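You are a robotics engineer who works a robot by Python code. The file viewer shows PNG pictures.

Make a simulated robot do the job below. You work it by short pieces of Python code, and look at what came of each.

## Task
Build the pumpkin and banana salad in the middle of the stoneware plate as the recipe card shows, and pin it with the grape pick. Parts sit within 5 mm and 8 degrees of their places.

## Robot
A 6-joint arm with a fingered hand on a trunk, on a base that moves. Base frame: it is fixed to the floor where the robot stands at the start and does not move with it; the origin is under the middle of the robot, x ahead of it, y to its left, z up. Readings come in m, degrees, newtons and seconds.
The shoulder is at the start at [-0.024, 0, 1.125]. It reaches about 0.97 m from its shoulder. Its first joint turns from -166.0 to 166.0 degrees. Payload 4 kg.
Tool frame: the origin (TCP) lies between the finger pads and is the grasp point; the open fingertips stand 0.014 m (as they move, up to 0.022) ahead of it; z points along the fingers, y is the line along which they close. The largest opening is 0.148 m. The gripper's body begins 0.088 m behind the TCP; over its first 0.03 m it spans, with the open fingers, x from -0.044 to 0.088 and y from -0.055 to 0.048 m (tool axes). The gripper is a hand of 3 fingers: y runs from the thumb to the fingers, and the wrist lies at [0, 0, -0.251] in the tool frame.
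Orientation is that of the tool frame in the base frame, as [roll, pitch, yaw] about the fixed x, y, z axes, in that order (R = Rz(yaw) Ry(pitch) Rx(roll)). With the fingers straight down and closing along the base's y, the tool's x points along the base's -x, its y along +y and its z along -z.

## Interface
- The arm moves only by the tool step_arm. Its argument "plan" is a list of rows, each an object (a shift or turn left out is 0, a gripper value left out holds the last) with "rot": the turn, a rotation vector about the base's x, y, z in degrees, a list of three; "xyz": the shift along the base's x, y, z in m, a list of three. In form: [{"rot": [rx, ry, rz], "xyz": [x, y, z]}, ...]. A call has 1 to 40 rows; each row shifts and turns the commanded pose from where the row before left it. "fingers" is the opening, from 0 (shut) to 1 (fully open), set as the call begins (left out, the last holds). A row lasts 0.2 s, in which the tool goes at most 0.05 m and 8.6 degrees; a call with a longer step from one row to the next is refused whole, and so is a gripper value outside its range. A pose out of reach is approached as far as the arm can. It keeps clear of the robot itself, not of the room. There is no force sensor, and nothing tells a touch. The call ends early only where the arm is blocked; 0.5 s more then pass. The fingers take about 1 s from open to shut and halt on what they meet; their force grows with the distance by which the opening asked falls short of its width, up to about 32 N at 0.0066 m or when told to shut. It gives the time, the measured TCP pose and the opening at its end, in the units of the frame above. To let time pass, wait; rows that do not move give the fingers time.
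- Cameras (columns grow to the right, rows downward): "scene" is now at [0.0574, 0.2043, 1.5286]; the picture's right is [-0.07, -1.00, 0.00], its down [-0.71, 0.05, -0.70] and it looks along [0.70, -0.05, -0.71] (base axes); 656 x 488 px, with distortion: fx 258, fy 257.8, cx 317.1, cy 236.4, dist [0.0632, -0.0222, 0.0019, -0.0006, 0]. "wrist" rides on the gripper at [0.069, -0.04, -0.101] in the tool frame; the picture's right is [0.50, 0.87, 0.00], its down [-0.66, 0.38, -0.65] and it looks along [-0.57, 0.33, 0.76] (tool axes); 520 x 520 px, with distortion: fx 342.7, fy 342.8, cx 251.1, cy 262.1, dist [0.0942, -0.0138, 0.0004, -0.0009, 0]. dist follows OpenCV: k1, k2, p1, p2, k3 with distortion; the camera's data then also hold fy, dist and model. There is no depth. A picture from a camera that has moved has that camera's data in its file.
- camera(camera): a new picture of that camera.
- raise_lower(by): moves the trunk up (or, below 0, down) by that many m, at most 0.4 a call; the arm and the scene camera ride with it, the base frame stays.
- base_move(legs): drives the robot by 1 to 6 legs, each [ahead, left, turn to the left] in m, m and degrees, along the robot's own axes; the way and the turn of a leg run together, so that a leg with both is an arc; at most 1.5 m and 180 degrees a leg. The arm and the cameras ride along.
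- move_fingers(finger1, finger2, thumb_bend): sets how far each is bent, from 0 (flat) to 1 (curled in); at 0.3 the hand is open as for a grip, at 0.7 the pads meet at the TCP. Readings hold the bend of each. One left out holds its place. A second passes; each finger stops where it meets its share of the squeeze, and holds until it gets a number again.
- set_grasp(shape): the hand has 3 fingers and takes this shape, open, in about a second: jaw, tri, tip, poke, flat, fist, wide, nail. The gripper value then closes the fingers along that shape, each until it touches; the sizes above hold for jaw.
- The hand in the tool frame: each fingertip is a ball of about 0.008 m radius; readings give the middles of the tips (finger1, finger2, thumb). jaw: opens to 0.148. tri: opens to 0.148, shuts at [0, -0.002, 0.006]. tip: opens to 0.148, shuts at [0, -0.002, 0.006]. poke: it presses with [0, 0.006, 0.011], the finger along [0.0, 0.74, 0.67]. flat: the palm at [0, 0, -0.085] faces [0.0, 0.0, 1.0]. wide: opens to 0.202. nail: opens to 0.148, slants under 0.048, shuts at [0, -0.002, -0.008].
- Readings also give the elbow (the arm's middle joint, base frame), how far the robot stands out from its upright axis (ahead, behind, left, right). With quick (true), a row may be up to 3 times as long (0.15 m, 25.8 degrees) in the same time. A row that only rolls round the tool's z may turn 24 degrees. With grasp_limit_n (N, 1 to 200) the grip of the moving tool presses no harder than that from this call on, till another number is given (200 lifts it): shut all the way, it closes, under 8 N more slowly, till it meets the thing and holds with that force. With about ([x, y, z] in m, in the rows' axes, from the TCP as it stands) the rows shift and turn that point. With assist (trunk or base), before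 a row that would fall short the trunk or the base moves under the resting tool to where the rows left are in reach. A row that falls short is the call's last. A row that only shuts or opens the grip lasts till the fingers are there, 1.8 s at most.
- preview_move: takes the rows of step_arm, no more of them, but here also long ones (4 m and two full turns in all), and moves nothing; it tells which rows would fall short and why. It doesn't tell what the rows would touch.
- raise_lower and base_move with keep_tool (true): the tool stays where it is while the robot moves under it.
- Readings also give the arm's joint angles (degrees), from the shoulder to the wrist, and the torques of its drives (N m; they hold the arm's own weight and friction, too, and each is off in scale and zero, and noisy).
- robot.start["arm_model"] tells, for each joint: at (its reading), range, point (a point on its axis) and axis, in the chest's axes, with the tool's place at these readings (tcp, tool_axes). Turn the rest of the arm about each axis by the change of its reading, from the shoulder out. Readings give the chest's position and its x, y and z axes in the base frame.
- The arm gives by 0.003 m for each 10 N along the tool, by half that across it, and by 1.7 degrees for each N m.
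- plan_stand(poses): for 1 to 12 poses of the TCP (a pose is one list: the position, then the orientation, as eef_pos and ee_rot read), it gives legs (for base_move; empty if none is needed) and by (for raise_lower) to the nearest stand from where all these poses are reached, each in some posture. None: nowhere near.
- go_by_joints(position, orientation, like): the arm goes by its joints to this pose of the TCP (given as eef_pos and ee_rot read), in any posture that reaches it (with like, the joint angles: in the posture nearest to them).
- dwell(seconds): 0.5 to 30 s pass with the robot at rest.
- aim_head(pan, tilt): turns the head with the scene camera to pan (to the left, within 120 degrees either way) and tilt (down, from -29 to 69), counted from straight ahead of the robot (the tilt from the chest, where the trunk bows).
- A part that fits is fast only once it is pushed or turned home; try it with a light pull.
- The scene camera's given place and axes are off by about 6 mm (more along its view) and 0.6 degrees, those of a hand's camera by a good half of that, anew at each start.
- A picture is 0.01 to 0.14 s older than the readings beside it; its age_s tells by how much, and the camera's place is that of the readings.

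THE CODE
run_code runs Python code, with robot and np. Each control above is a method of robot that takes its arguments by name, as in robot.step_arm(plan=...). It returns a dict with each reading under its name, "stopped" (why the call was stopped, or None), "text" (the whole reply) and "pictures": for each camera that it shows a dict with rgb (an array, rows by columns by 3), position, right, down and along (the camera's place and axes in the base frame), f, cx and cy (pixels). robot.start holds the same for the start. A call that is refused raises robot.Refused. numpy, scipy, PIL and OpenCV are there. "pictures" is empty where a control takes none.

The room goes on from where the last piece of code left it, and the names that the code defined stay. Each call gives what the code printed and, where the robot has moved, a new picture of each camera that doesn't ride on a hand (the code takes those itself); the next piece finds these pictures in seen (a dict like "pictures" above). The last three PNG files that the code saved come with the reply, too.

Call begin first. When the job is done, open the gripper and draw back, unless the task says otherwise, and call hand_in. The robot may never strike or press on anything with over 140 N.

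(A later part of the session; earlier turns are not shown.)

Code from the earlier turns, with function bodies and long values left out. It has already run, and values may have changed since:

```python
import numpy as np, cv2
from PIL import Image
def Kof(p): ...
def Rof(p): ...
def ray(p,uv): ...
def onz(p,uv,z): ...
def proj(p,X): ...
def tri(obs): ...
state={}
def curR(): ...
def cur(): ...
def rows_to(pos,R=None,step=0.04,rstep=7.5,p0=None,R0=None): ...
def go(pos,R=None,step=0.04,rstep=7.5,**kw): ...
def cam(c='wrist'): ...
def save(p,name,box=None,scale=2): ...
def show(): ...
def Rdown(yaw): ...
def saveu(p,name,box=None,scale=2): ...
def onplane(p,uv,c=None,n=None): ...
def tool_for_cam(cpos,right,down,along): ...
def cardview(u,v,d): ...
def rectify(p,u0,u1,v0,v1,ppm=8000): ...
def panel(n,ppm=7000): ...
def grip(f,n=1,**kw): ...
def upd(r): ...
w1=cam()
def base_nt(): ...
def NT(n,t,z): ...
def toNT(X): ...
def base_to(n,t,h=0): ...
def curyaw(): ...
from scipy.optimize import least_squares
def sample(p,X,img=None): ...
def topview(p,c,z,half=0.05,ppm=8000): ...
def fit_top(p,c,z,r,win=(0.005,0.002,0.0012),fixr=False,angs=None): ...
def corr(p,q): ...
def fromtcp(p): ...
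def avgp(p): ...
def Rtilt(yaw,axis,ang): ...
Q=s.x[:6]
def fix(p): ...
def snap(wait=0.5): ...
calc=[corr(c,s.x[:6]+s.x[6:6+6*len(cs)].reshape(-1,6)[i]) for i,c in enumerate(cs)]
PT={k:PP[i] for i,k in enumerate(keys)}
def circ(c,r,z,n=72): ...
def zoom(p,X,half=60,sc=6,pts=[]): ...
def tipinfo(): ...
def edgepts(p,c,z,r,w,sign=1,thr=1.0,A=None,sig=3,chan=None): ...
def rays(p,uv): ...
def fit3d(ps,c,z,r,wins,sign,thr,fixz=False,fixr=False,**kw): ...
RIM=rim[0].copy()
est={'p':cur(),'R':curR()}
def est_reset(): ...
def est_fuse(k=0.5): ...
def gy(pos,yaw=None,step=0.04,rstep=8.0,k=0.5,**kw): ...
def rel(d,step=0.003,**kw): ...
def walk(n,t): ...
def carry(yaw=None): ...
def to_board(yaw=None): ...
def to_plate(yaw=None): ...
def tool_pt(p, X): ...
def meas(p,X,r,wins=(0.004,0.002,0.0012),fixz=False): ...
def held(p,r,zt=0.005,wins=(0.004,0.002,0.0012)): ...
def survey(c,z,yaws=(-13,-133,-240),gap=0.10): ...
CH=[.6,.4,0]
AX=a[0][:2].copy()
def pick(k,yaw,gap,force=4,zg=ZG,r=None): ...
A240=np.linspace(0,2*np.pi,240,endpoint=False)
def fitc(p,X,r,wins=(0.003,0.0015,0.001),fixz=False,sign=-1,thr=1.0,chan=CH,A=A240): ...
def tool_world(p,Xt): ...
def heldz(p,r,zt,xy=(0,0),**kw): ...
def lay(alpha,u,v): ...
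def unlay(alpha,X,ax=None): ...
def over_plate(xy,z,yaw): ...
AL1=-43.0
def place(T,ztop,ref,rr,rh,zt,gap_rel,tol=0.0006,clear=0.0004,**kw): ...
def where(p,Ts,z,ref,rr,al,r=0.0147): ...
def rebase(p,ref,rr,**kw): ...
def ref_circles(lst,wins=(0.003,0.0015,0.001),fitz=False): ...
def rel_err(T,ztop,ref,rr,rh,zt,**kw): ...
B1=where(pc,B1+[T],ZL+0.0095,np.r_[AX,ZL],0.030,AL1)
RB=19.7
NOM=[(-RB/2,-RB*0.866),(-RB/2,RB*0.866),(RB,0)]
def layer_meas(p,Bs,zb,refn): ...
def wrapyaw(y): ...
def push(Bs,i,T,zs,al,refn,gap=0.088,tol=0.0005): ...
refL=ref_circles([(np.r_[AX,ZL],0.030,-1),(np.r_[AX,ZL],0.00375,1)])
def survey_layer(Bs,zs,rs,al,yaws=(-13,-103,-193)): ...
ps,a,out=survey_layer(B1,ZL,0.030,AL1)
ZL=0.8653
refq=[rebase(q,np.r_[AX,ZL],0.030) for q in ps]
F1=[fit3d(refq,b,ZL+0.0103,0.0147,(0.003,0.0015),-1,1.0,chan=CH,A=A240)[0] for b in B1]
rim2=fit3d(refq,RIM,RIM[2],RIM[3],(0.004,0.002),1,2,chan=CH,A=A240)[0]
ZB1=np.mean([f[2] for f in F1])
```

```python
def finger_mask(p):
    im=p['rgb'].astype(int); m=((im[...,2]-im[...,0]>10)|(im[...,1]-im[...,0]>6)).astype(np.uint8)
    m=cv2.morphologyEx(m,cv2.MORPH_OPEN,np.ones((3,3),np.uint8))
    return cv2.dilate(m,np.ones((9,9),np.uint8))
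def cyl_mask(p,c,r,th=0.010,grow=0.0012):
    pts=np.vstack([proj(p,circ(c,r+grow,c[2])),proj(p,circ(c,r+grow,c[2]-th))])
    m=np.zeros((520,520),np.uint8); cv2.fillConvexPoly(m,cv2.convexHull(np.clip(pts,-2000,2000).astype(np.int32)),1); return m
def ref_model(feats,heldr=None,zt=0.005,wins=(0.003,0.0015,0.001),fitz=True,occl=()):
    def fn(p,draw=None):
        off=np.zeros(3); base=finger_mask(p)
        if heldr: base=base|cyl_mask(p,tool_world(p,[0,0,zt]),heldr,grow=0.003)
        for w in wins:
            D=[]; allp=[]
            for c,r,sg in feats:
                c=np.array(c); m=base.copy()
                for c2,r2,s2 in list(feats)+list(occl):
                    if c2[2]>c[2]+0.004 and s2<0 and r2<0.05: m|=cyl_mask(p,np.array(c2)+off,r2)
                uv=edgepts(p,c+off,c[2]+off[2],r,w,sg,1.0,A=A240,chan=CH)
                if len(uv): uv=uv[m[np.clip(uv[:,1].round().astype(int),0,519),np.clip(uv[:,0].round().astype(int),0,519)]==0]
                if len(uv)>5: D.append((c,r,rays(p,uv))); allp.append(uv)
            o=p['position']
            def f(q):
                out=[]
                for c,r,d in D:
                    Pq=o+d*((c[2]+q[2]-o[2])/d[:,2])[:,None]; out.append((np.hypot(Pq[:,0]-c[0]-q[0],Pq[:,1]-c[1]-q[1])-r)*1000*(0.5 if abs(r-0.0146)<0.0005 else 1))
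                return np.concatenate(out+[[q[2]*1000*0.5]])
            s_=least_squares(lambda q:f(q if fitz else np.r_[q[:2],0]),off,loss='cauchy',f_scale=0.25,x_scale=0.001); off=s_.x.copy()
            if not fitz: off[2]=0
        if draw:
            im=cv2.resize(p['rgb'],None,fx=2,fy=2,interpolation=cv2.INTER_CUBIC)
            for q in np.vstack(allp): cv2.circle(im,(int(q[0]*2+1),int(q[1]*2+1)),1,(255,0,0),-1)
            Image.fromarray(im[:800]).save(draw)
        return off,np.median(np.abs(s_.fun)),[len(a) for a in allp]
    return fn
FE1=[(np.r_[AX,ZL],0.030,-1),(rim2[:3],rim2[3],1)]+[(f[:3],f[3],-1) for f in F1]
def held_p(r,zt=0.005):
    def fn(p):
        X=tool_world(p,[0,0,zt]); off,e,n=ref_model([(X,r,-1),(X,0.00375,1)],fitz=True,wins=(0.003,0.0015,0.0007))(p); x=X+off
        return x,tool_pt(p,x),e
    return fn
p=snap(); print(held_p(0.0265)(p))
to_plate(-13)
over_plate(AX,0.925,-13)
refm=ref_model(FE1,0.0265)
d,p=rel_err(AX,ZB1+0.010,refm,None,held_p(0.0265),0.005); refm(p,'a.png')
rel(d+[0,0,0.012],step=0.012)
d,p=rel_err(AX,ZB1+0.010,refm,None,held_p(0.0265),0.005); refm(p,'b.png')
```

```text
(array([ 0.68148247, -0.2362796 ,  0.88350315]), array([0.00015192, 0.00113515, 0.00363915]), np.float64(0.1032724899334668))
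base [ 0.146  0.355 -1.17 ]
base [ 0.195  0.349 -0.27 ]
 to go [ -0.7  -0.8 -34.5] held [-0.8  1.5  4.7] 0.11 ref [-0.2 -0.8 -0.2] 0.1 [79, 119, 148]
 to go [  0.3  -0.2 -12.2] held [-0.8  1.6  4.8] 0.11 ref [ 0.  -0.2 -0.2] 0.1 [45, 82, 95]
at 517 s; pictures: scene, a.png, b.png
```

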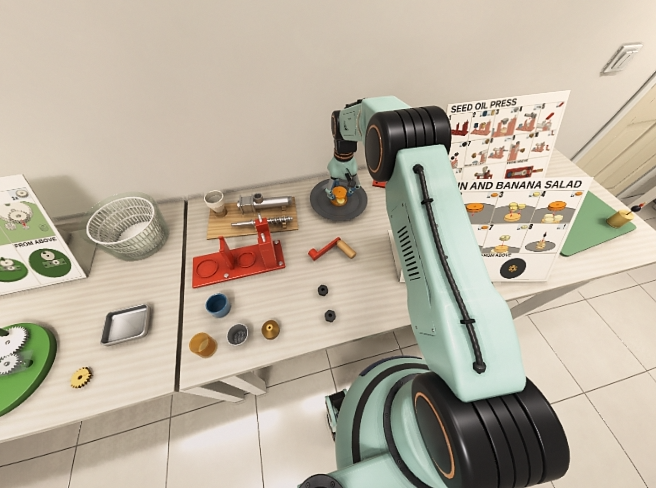

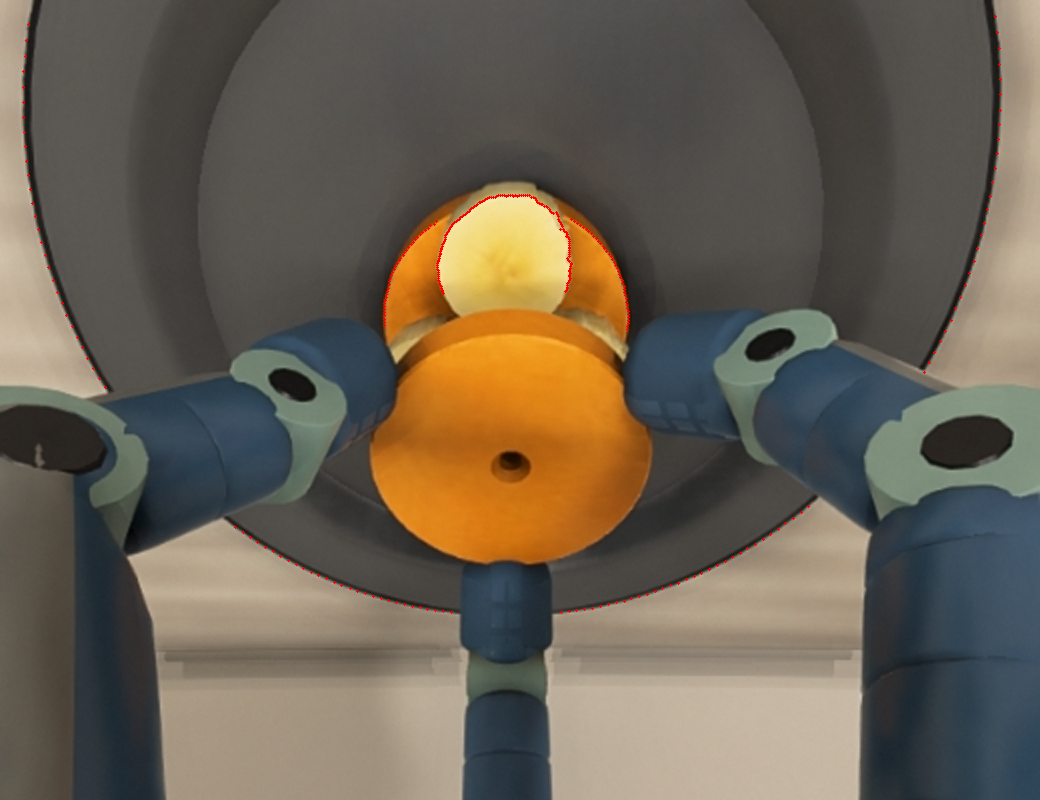

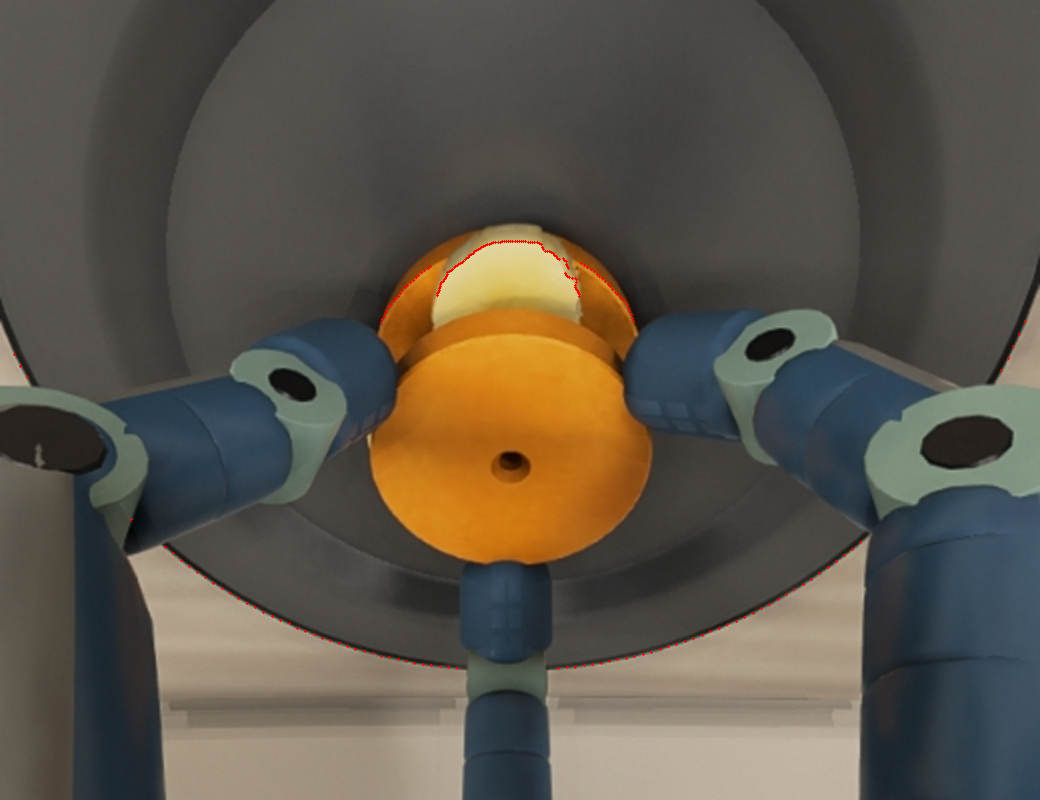

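```python
pc=place(AX,ZB1+0.010,refm,None,held_p(0.0265),0.005,0.058,tol=0.0004,clear=0.0001)
def survey_top(r,z,feats,yaws=(-13,-133,-243),dz=0.055):
    ps=survey(AX,z+dz,yaws); qs=[]
    for p in ps:
        off,e,n=ref_model(feats,occl=[(np.r_[AX,z],r,-1)])(p); q=dict(p); q['position']=p['position']-off; qs.append(q)
        x,e2,n2=fitc(q,np.r_[AX,z],r); print(' view off',(off*1000).round(1),round(e,2),n,'top',((x-np.r_[AX,z])*1000).round(2))
    a=fit3d(qs,AX,z,r,(0.003,0.0015,0.001),-1,1.0,chan=CH,A=A240); h=fit3d(qs,a[0],a[0][2],0.00375,(0.0015,0.001),1,1.0,chan=CH,A=A240)
    print('rim',a,(a[0][:2]-AX)*1000,'\nhole',h,(h[0][:2]-AX)*1000)
    Image.fromarray(np.hstack([topview(q,AX,z,0.05,5000) for q in qs])).save('b.png')
    return qs,a[0]
qs,PM=survey_top(0.0265,ZB1+0.010,FE1)
```

```text
to go [  0.1   0.1 -12.5] held [-1.   1.3  4.4] 0.1 ref [ 0.  -0.2 -0.2] 0.1 [45, 83, 96]
 to go [  0.4  -0.1 -10.9] held [-0.7  1.6  4.9] 0.09 ref [-0.7 -0.1  0.3] 0.1 [43, 79, 93]
 to go [-0.   0.3 -4.2] held [-0.4  1.   3.7] 0.11 ref [0.4 1.  0.6] 0.11 [36, 78, 78]
 to go [-0.1 -0.1 -1.3] held [-0.4  1.4  3.8] 0.1 ref [-0.1 -0.9  1.1] 0.1 [32, 73, 63]
 to go [-0.2 -0.  -1.3] held [-0.4  1.4  2.7] 0.13 ref [-0.9  0.6  0.2] 0.1 [43, 77, 62, 10]
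gap 0.0573 r [37.2 36.9 36.7] z [5.1 6.  5.5] bend [0.54, 0.54, 0.55]
 view off [ 0.1  0.6 -0.1] 0.1 [81, 128, 92, 60, 57] top [0.25 0.3  0.3 ]
 view off [-0.   0.5 -0.5] 0.1 [81, 128, 53, 88, 58] top [-0.18 -0.29 -0.24]
 view off [ 0.1 -0.1  0.6] 0.1 [80, 131, 53, 51, 92] top [-0.42  0.35 -0.18]
rim (array([0.72853712, 0.53163202, 0.88641561, 0.02636126]), np.float64(0.10388239117389148), 674) [-0.00033493  0.17371609] 
hole (array([0.72845167, 0.53167655, 0.88744223, 0.00351424]), np.float64(0.13168669570642433), 720) [-0.08578209  0.21824081]
at 535 s; pictures: scene, a.png, b.png
```

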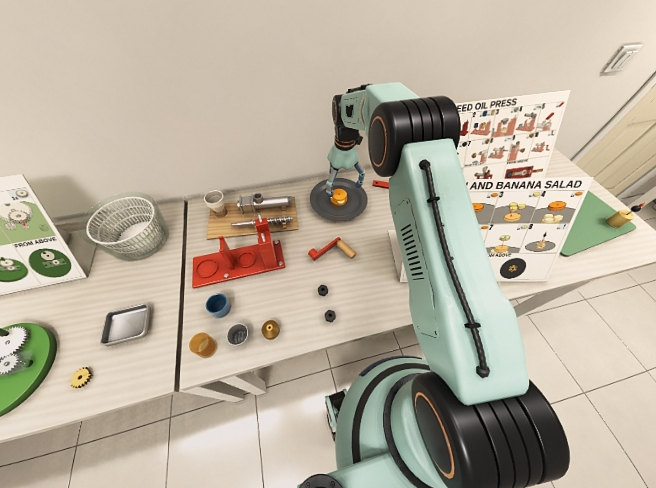

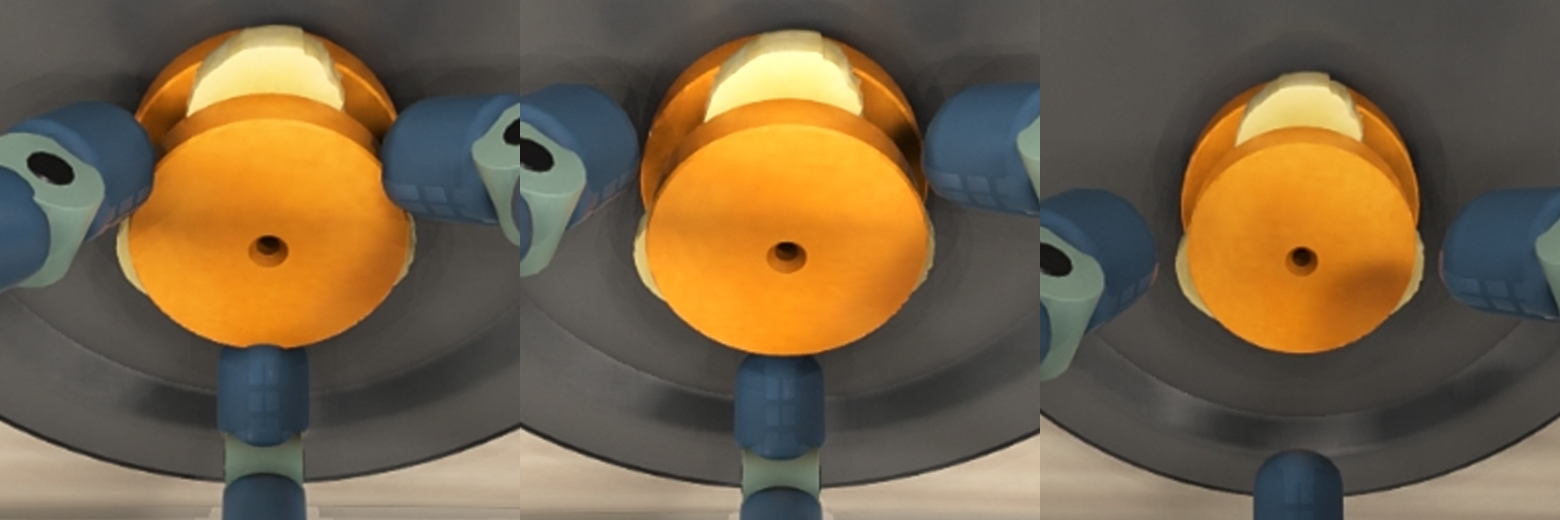

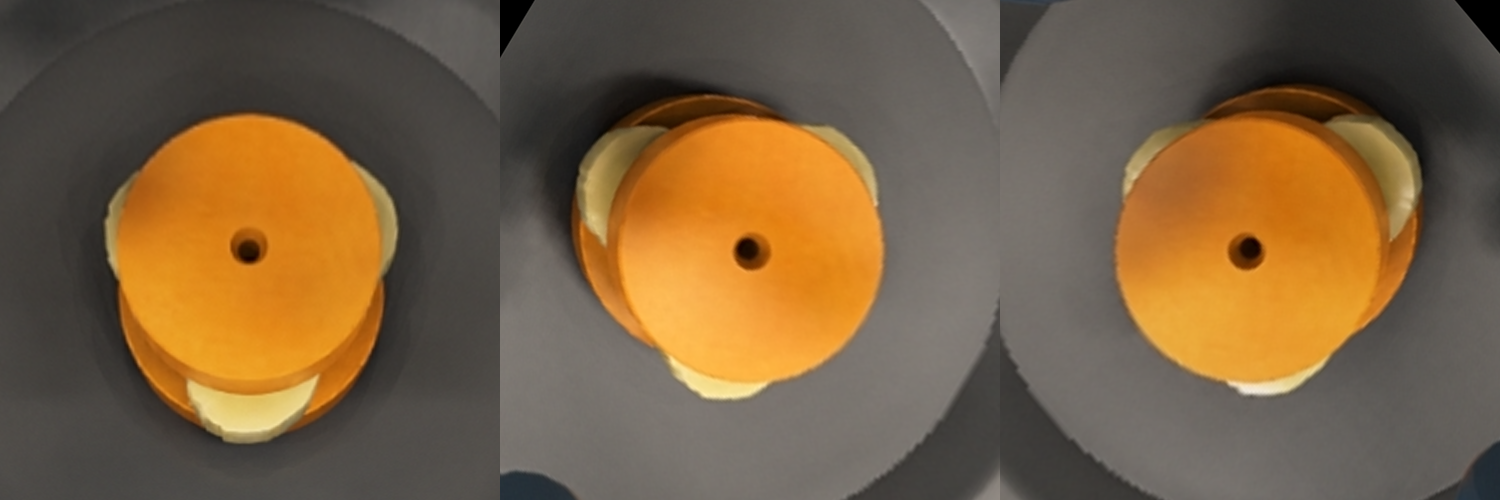

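```python
ZM=0.8864; PMc=np.r_[PM[:2],ZM]; AL2=17.0
print('card back corner',onz(corr(w1,Q),(335,223.5),0.853),onz(corr(w1,Q),(351,104.5),0.856))
to_board(43)
xt=pick('b4',43,0.042)
```

```text
card back corner [ 0.62653147 -0.05277183  0.853     ] [ 0.43447937 -0.06409839  0.856     ]
base [ 0.136 -0.362 -0.37 ]
seen [ 0.2 -0.4  0. ] 0.0147 0.7888888888888889
tool [-0.4 -0.4  9.9]
down [-1.3  1.2  7.6] [ 0.6729 -0.171   0.8756]
shut [-0.5  2.2  7.6] gap 0.0256 r [22.2 20.7 19.2] z [5.4 6.5 6.4] bend [0.62, 0.63, 0.63]
lifted [-0.5  2.2  7.6] 0.22 gap 0.0256 r [22.2 20.7 19.2] z [5.4 6.5 6.4] bend [0.62, 0.63, 0.63]
at 565 s; pictures: scene, a.png
```

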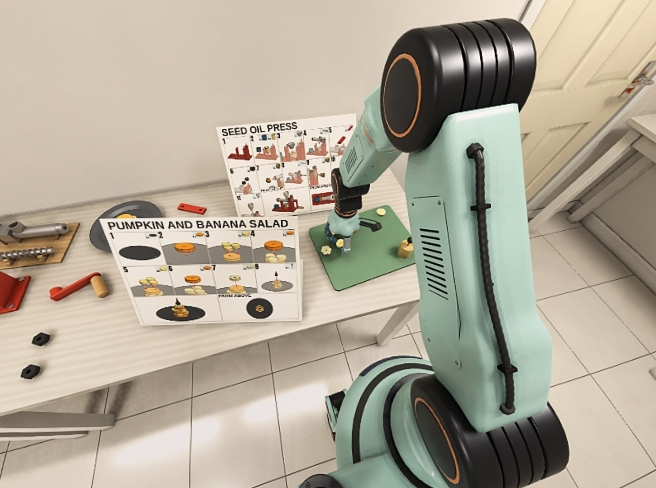

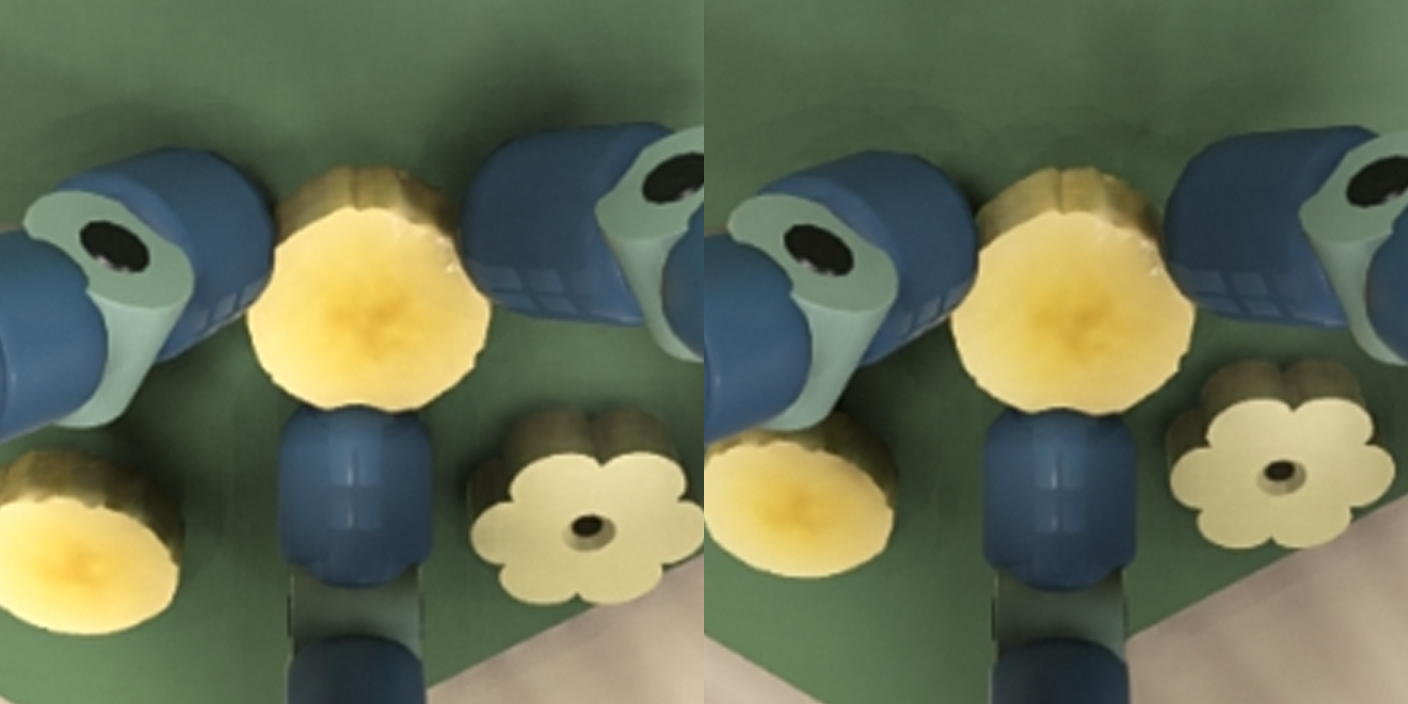

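```python
FE2=[(PMc,0.02636,-1),(PMc,0.0036,1)]+FE1
to_plate(-60)
T=lay(AL2,-14.0,-16.0); over_plate(T,0.94,-135)
refm=ref_model(FE2,0.0147,zt=0.006)
pc=place(T,ZM+0.010,refm,None,0.0147,0.006,0.034,clear=0.0003)
ref2=ref_model(FE2,occl=[(np.r_[T,ZM+0.010],0.015,-1)])
B2,off=layer_meas(pc,[T],ZM+0.010,ref2); print([unlay(AL2,b).round(1) for b in B2],off)
```

```text
base [ 0.142  0.352 -0.37 ]
base [ 0.199  0.345 -0.47 ]
 to go [ -1.    0.6 -37. ] held [0.5 2.  6. ] 0.29 ref [-0.1  0.7 -0. ] 0.17 [179, 240, 73, 94, 60, 87, 65]
 to go [  0.5   0.9 -11.8] held [0.2 1.8 6. ] 0.3 ref [-0.4  0.5 -0.7] 0.1 [126, 240, 74, 66, 32, 88, 25]
 to go [-0.4 -0.7 -3.1] held [0.6 1.8 6. ] 0.31 ref [ 0.1 -0.7  0.7] 0.1 [122, 240, 76, 63, 15, 89, 7]
 to go [-0.3 -1.  -3.2] held [0.8 1.5 6. ] 0.3 ref [ 0.1 -0.7  0.6] 0.1 [121, 220, 75, 63, 14, 89]
 to go [-0.4  0.1 -3.2] held [0.8 1.6 6. ] 0.3 ref [-0.  -0.  -0.2] 0.11 [121, 240, 74, 62, 16, 88, 9]
 to go [ 0.8  0.3 -0.3] held [0.5 1.5 6. ] 0.3 ref [ 0.8 -0.2  0.5] 0.12 [121, 240, 75, 61, 13, 89, 9]
 to go [ 0.5 -0.1 -0.3] held [1.  1.4 6. ] 0.31 ref [ 0.7 -0.2  0.5] 0.1 [121, 236, 75, 61, 8, 89]
gap 0.0323 r [24.6 24.8 24.6] z [6.4 6.  6.1] bend [0.61, 0.61, 0.61]
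[array([-14.5, -15.9])] [-2.68291551e-04 -3.27596803e-05  9.30821931e-04]
at 595 s; pictures: scene, a.png
```

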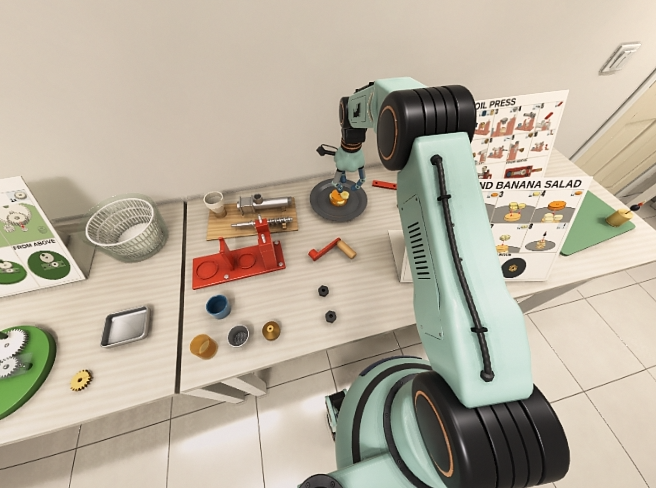

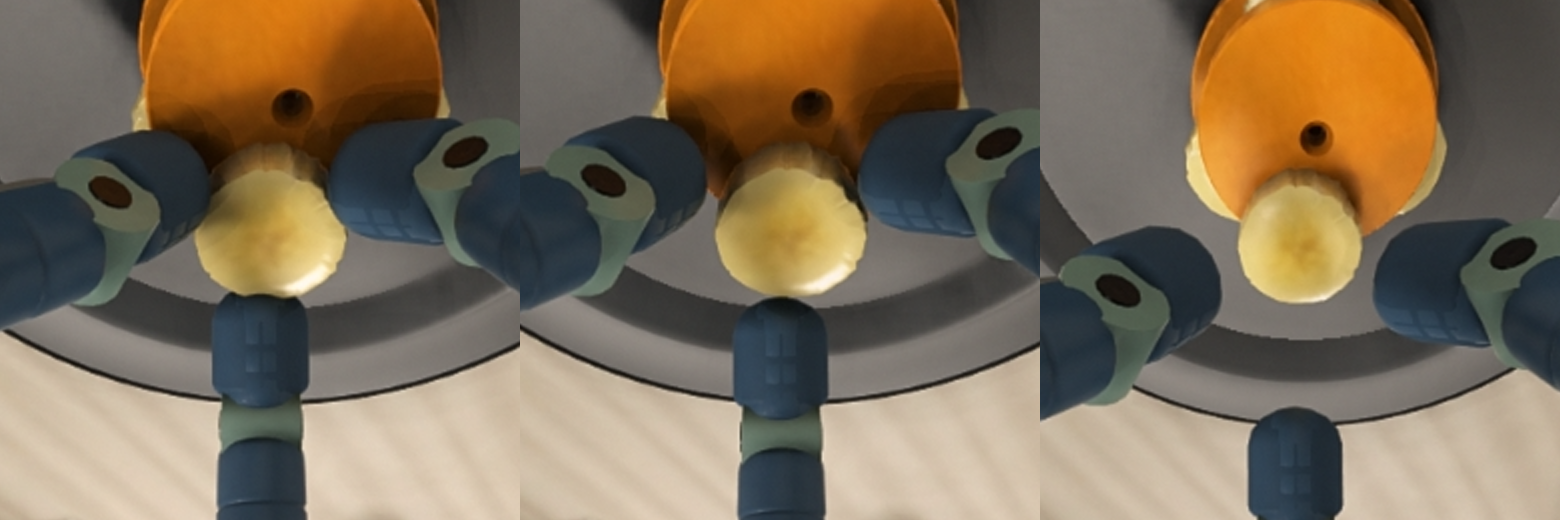

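```python
to_board(0)
xt=pick('b5',0,0.042)
assert abs(xt[2]-0.007)<0.003 and 0.02<state['finger_gap']<0.031
Image.open('a.png').save('c.png')
to_plate(-43)
T=lay(AL2,-14.2,16.2); over_plate(T,0.94,-43)
refm=ref_model(FE2+[(np.r_[B2[0],ZM+0.010],0.01465,-1)],0.0147,zt=0.006)
pc=place(T,ZM+0.010,refm,None,0.0147,0.006,0.034,clear=0.0003)
ref2=ref_model(FE2,occl=[(np.r_[b,ZM+0.010],0.015,-1) for b in (B2[0],T)])
B2,off=layer_meas(pc,[B2[0],T],ZM+0.010,ref2); print([unlay(AL2,b).round(1) for b in B2],off)
```

```text
base [ 0.141 -0.369 -0.47 ]
seen [0.3 0.8 0. ] 0.0147 0.7555555555555555
tool [-0.8  1.  11.1]
down [-0.1  0.5  6.7] [ 0.7252 -0.1406  0.8757]
shut [0.3 1.4 6.8] gap 0.0249 r [23.1 18.9 19.5] z [6.2 5.8 5.9] bend [0.62, 0.63, 0.63]
lifted [-0.6  2.1  7.8] 0.29 gap 0.0250 r [22.6 20.8 19.5] z [5.7 5.9 5.9] bend [0.62, 0.63, 0.63]
base [ 0.139  0.351 -0.27 ]
base [ 0.199  0.347 -0.27 ]
 to go [ -1.   -1.4 -38.1] held [0.4 1.  6. ] 0.28 ref [-0.6  0.2  0.3] 0.1 [63, 42, 129, 89, 8]
 to go [  0.7  -0.1 -11.7] held [0.5 1.  6. ] 0.29 ref [-0.4  0.6  0.1] 0.1 [42, 34, 127, 51, 16, 70]
 to go [ 0.2  0.1 -2.8] held [0.5 0.8 6. ] 0.32 ref [-0.5  0.5  0. ] 0.1 [54, 31, 101, 26, 29, 107]
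 to go [ 0.2  1.1 -0.6] held [0.5 0.8 6. ] 0.31 ref [-0.9 -0.6  0.3] 0.1 [62, 29, 99, 17, 32, 108]
 to go [ 1.1  0.8 -0.6] held [1.4 0.4 6. ] 0.2 ref [-0.9 -0.7  0.3] 0.1 [64, 34, 106, 18, 36, 136]
gap 0.0335 r [24.6 23.8 23.3] z [6.4 6.7 6.1] bend [0.61, 0.61, 0.61]
[array([-15., -16.]), array([-15.3,  15.7])] [-0.00089721  0.00105485  0.00027571]
at 646 s; pictures: scene, c.png, a.png
```

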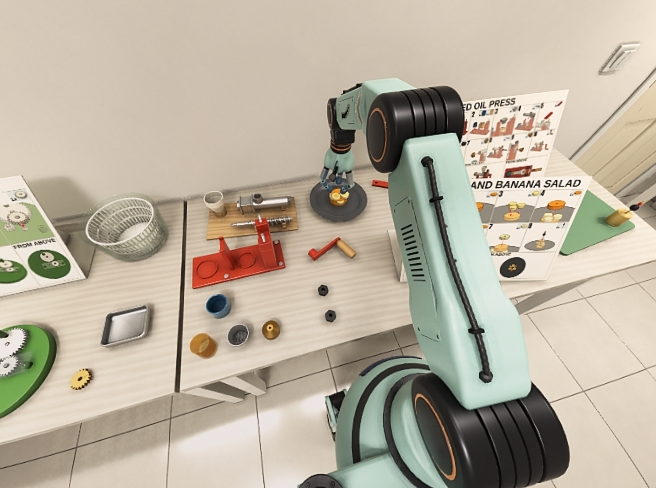

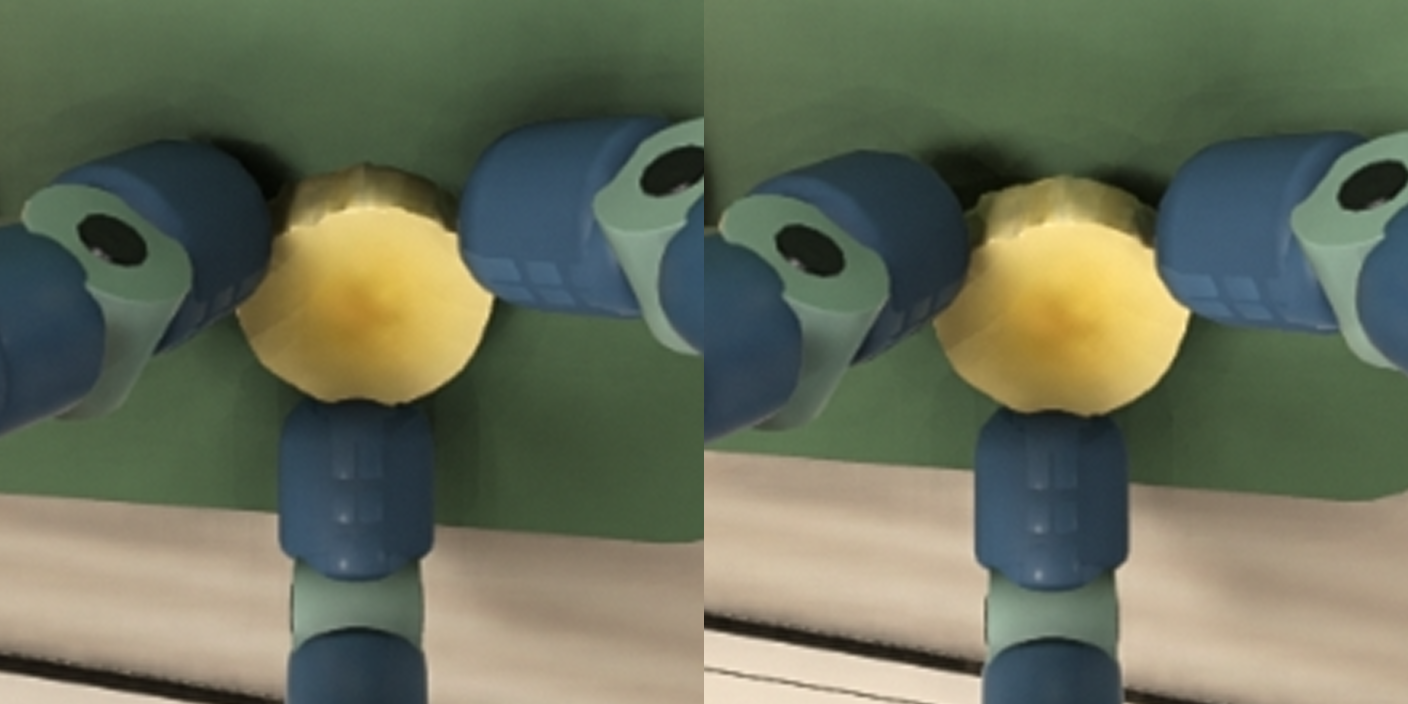

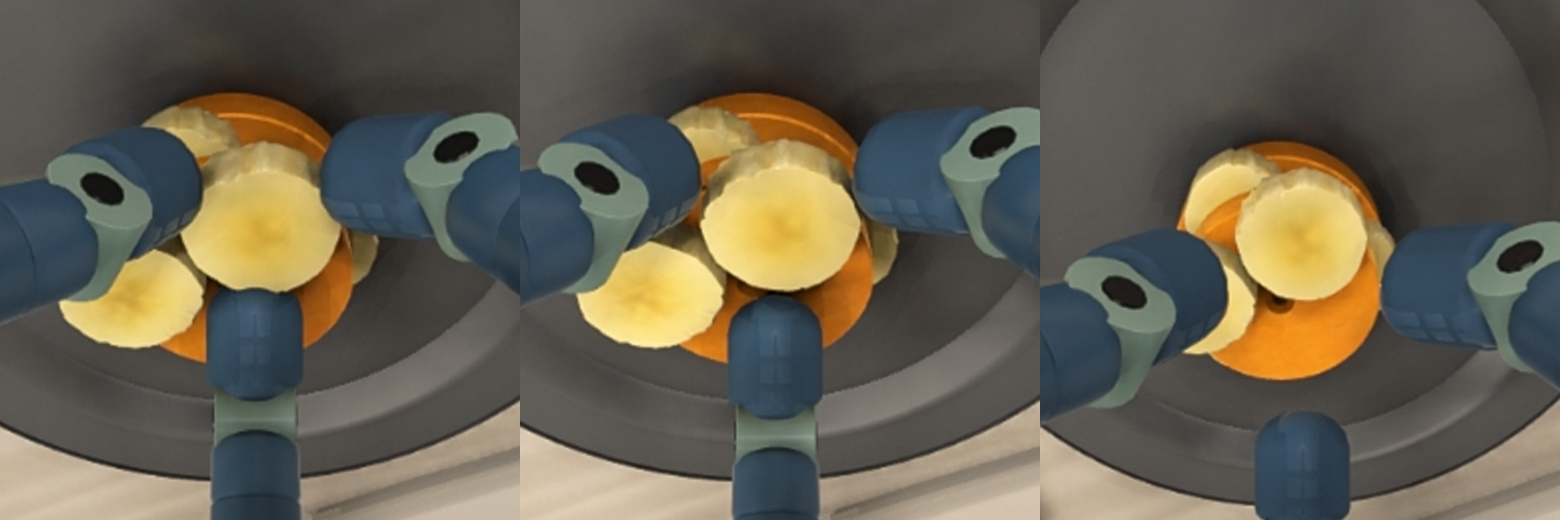

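```python
cc=onz(calc[0],(230.5,263.5),0.855); print('other card corner',cc,np.linalg.norm((cc-PT['b6'])[:2]))
assert np.linalg.norm((cc-PT['b6'])[:2])>0.065
to_board(-30)
xt=pick('b6',-30,0.042)
assert abs(xt[2]-0.007)<0.003 and 0.02<state['finger_gap']<0.031
Image.open('a.png').save('c.png')
to_plate(-13)
T=lay(AL2,21.5,0); over_plate(T,0.935,-13)
ref2=ref_model(FE2,0.0147,zt=0.006,occl=[(np.r_[b,ZM+0.010],0.015,-1) for b in B2])
d,p=rel_err(T,ZM+0.010,ref2,None,0.0147,0.006); ref2(p,'a.png'); print(tipinfo())
B2,off=layer_meas(p,B2,ZM+0.010,ref2); print([unlay(AL2,b).round(1) for b in B2],off)
```

```text
other card corner [ 0.85248763 -0.23513193  0.855     ] 0.08559267008346563
base [ 0.142 -0.359 -0.07 ]
seen [-0.7  0.3  0. ] 0.0146 0.7111111111111111
tool [-0.6  0.   9.9]
down [-1.3  0.4  7. ] [ 0.8171 -0.3131  0.8756]
shut [-1.5  1.7  7.3] gap 0.0265 r [22.  21.6 19.7] z [6.3 5.7 5.9] bend [0.63, 0.63, 0.63]
lifted [-1.4  1.7  7.3] 0.3 gap 0.0265 r [22.  21.6 19.7] z [6.3 5.7 5.9] bend [0.63, 0.63, 0.63]
base [ 0.139  0.355 -0.17 ]
base [ 0.201  0.348 -0.27 ]
 to go [ -1.4  -1.4 -33.3] held [-0.9  1.9  6. ] 0.29 ref [0.6 0.9 0.9] 0.15 [82, 206, 89, 64, 51, 53]
gap 0.0264 r [21.7 21.7 19. ] z [6.3 5.6 6.7] bend [0.63, 0.63, 0.63]
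[array([-15.2, -16.1]), array([-15.5,  15.8])] [0.00061106 0.0009018  0.00093535]
at 688 s; pictures: scene, c.png, a.png
```

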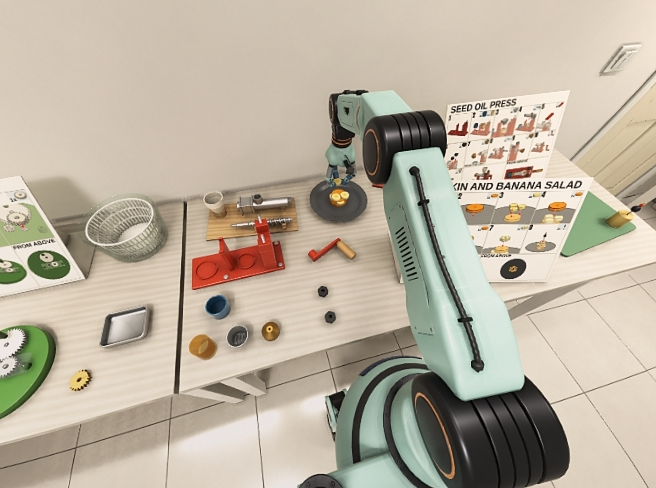

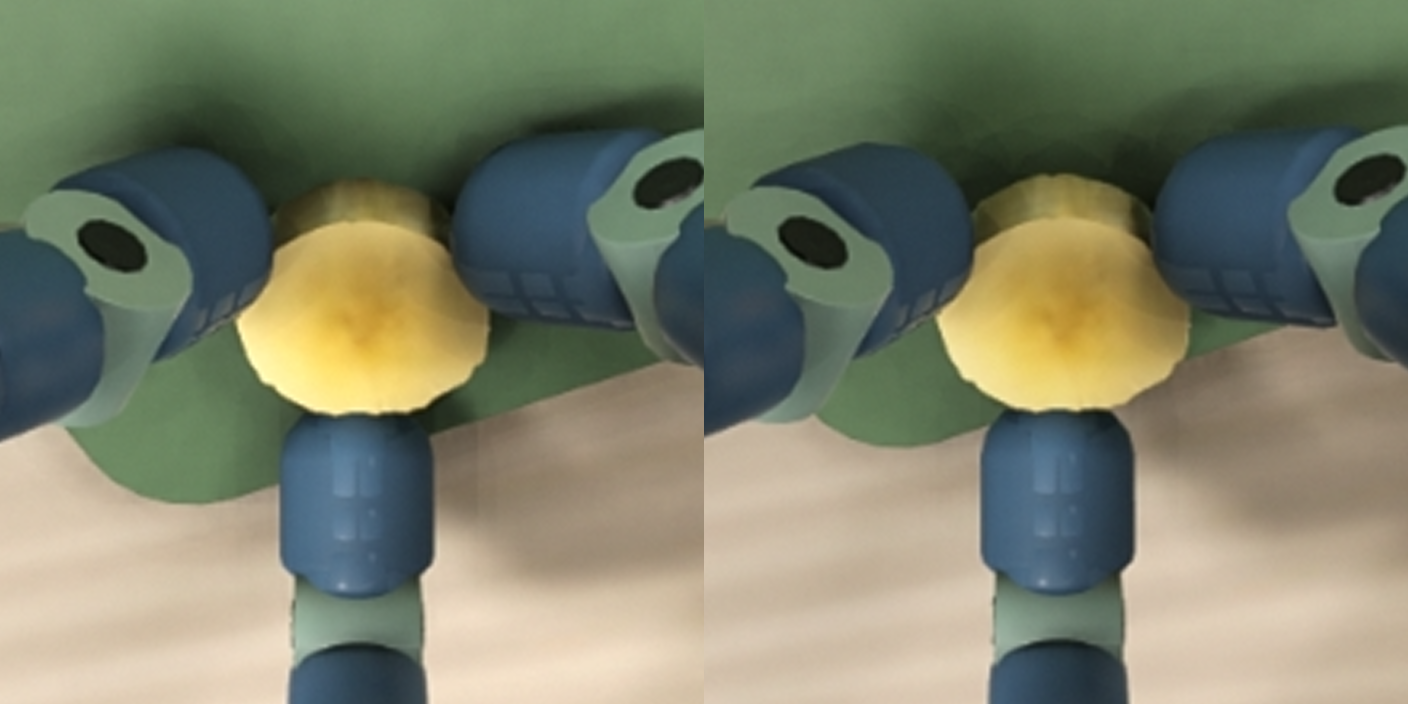

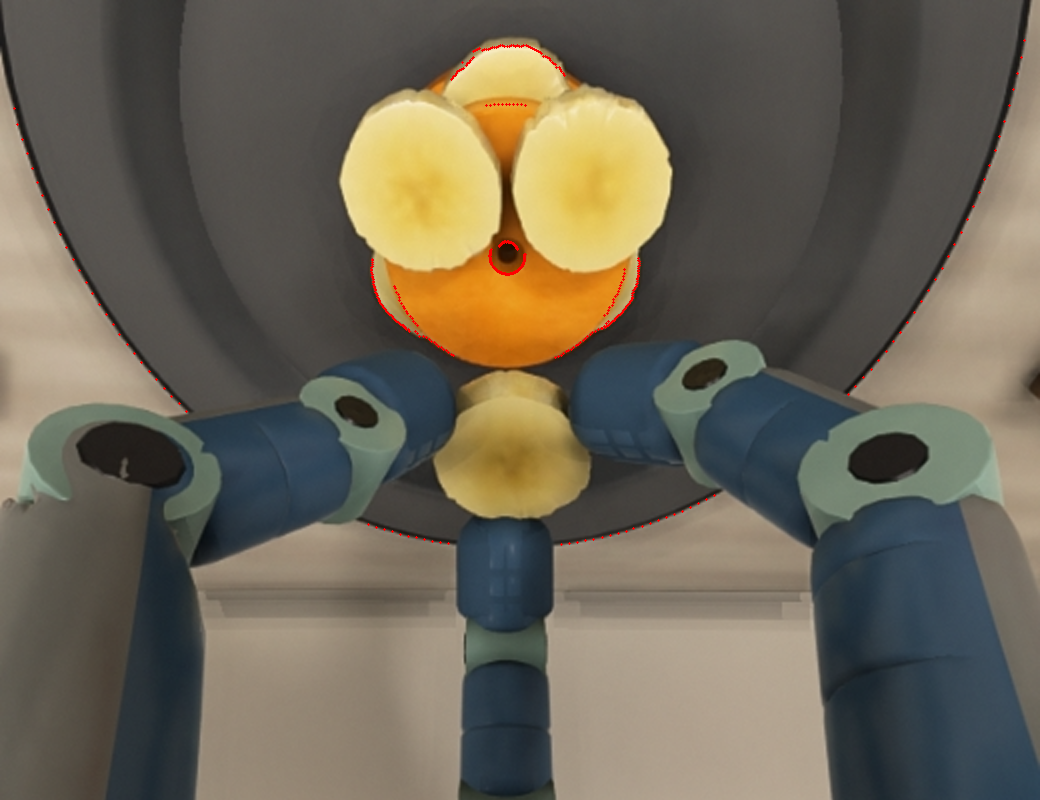

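```python
_edgepts=edgepts
def edgepts(p,c,z,r,w,sign=1,thr=1.0,A=None,sig=3,chan=None):
    if sign<0 and 0.021<r<0.033: chan=[1,0.1,-1]
    return _edgepts(p,c,z,r,w,sign,thr,A,sig,chan)
print(ref2(p))
T=lay(AL2,22.0,-0.1)
refm=ref_model(FE2+[(np.r_[b,ZM+0.010],0.01465,-1) for b in B2],0.0147,zt=0.006)
pc=place(T,ZM+0.010,refm,None,0.0147,0.006,0.033,tol=0.0007,clear=0.0003)
ref2=ref_model(FE2,occl=[(np.r_[b,ZM+0.010],0.015,-1) for b in B2+[T]])
B2,off=layer_meas(pc,B2+[T],ZM+0.010,ref2); print([unlay(AL2,b).round(1) for b in B2],off)
```

```text
(array([0.00055991, 0.00089069, 0.00095592]), np.float64(0.13417694864723734), [88, 205, 89, 64, 51, 56])
 to go [ -0.9  -1.3 -33.3] held [-0.9  1.9  6. ] 0.29 ref [0.4 0.5 0.2] 0.14 [93, 231, 88, 66, 53, 57, 240, 240]
 to go [  0.3  -0.3 -11.8] held [-0.7  1.9  6. ] 0.31 ref [ 0.3 -0.1 -0.1] 0.14 [28, 198, 66, 68, 13, 21, 240, 240]
 to go [ 0.2 -0.3 -3.2] held [-0.7  1.9  6. ] 0.3 ref [ 1.   0.5 -0.1] 0.11 [13, 178, 61, 70, 11, 240, 213]
 to go [ 0.1 -0.2 -0.4] held [-0.7  1.9  6. ] 0.31 ref [ 0.1 -0.7 -0.1] 0.17 [12, 133, 62, 70, 8, 222, 201]
 to go [ 0.8  0.1 -0.5] held [-0.3  1.6  6. ] 0.3 ref [ 0.2 -0.7 -0.1] 0.16 [10, 126, 61, 70, 209, 198]
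gap 0.0325 r [24.9 23.7 24.5] z [6.3 6.  5.8] bend [0.61, 0.61, 0.61]
[array([-15.2, -16.1]), array([-15.5,  15.8]), array([21.4,  0.2])] [ 0.0006003   0.00037066 -0.00016943]
at 696 s; pictures: scene, a.png
```

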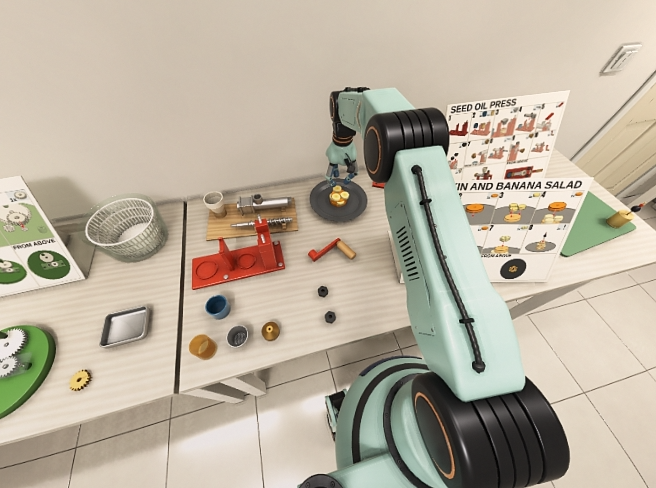

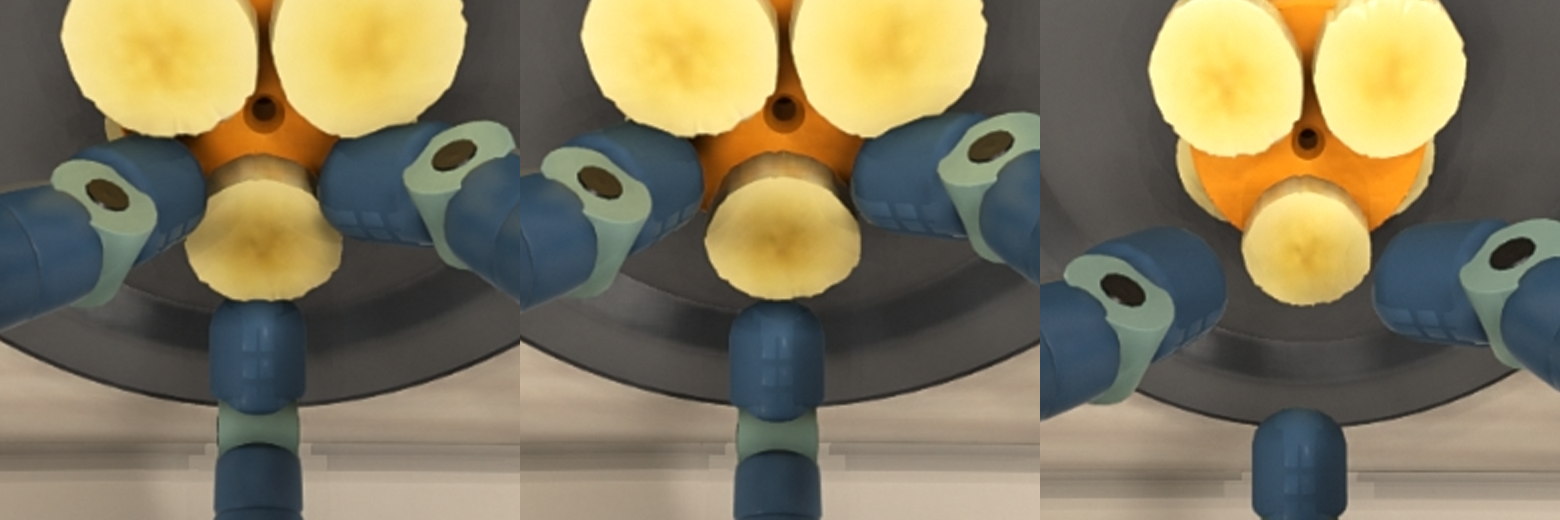

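```python
def push(Bs,i,T,zs,al,refn,gap=0.088,tol=0.0005,dz=0.014):
    b=Bs[i]; u=(T-b)/np.linalg.norm(T-b); ang=np.degrees(np.arctan2(u[1],u[0]))
    opts=[wrapyaw(ang+180-o) for o in (30,150,270)]
    yaw=[y for y in opts if -235<=y<=80][0]
    rt=gap/2+0.0078; z=zs+dz
    gy([est['p'][0],est['p'][1],max(est['p'][2],z+0.035)]); grip(gap/0.148)
    c=b+u*(rt-0.0147-0.008-0.004)
    gy([c[0],c[1],z+0.035],yaw); p=snap(); Bs[:],off=layer_meas(p,Bs,zs+0.010,refn)
    gy([c[0],c[1],z+0.008],step=0.012); gy([c[0],c[1],z],step=0.003)
    trav=0
    for it in range(14):
        p=snap(); Bs[:],off=layer_meas(p,Bs,zs+0.010,refn)
        rem=(T-Bs[i])@u; tc=tool_world(p,[0,0,0])-off; v=np.array([-u[1],u[0]])
        print(f' trav {trav*1000:.1f} rem {rem*1000:.1f} side {(T-Bs[i])@v*1000:.1f} tipdist {((Bs[i]-tc[:2])@u+rt)*1000:.1f} tipside {(tc[:2]-Bs[i])@v*1000:.1f} dz {(tc[2]-z)*1000:.1f} off {(off*1000).round(1)}',[unlay(al,q).round(1).tolist() for q in Bs])
        if rem<tol or trav>0.016: break
        st=0.003 if it==0 else min(0.002,max(0.0006,rem*0.7))
        side=np.clip(-(tc[:2]-Bs[i])@v*0.6,-0.001,0.001)
        rel(np.r_[u*st+v*side,0],step=0.001); trav+=st
    save(p,'a.png',(80,40,420,380),2.5)
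    rel(np.r_[-u*0.003,0],step=0.0015); rel([0,0,0.035],step=0.009)
refdyn=lambda p: ref_model(FE2,occl=[(np.r_[b,ZM+0.010],0.016,-1) for b in B2])(p)
push(B2,0,lay(AL2,*NOM[0]),ZM,AL2,refdyn)
```

```text
trav 0.0 rem 4.8 side -0.2 tipdist 26.6 tipside -0.3 dz -0.2 off [0.6 0.4 0.2] [[-14.6, -16.0], [-15.1, 15.8], [21.6, 0.1]]
 trav 3.0 rem 4.8 side -0.2 tipdist 23.8 tipside -0.5 dz -0.6 off [0.5 0.1 0.1] [[-14.5, -16.0], [-15.1, 15.8], [21.6, 0.1]]
 trav 5.0 rem 3.5 side -0.3 tipdist 22.9 tipside 0.3 dz -0.2 off [ 0.3  0.2 -0.3] [[-13.2, -16.2], [-15.2, 15.8], [21.5, 0.1]]
 trav 7.0 rem 1.5 side -0.1 tipdist 22.8 tipside 0.2 dz -0.2 off [-0.5  0.8  0.7] [[-11.3, -16.7], [-15.2, 15.8], [21.5, 0.1]]
 trav 8.1 rem 0.5 side -0.2 tipdist 22.9 tipside 0.1 dz -0.1 off [0.9 0.7 0.9] [[-10.3, -16.8], [-15.2, 15.8], [21.5, 0.2]]
 trav 8.7 rem -0.5 side -0.0 tipdist 22.9 tipside 0.1 dz -0.2 off [-0.7  0.7  0.7] [[-9.4, -17.1], [-15.2, 15.7], [21.5, 0.1]]
at 714 s; pictures: scene, a.png
```

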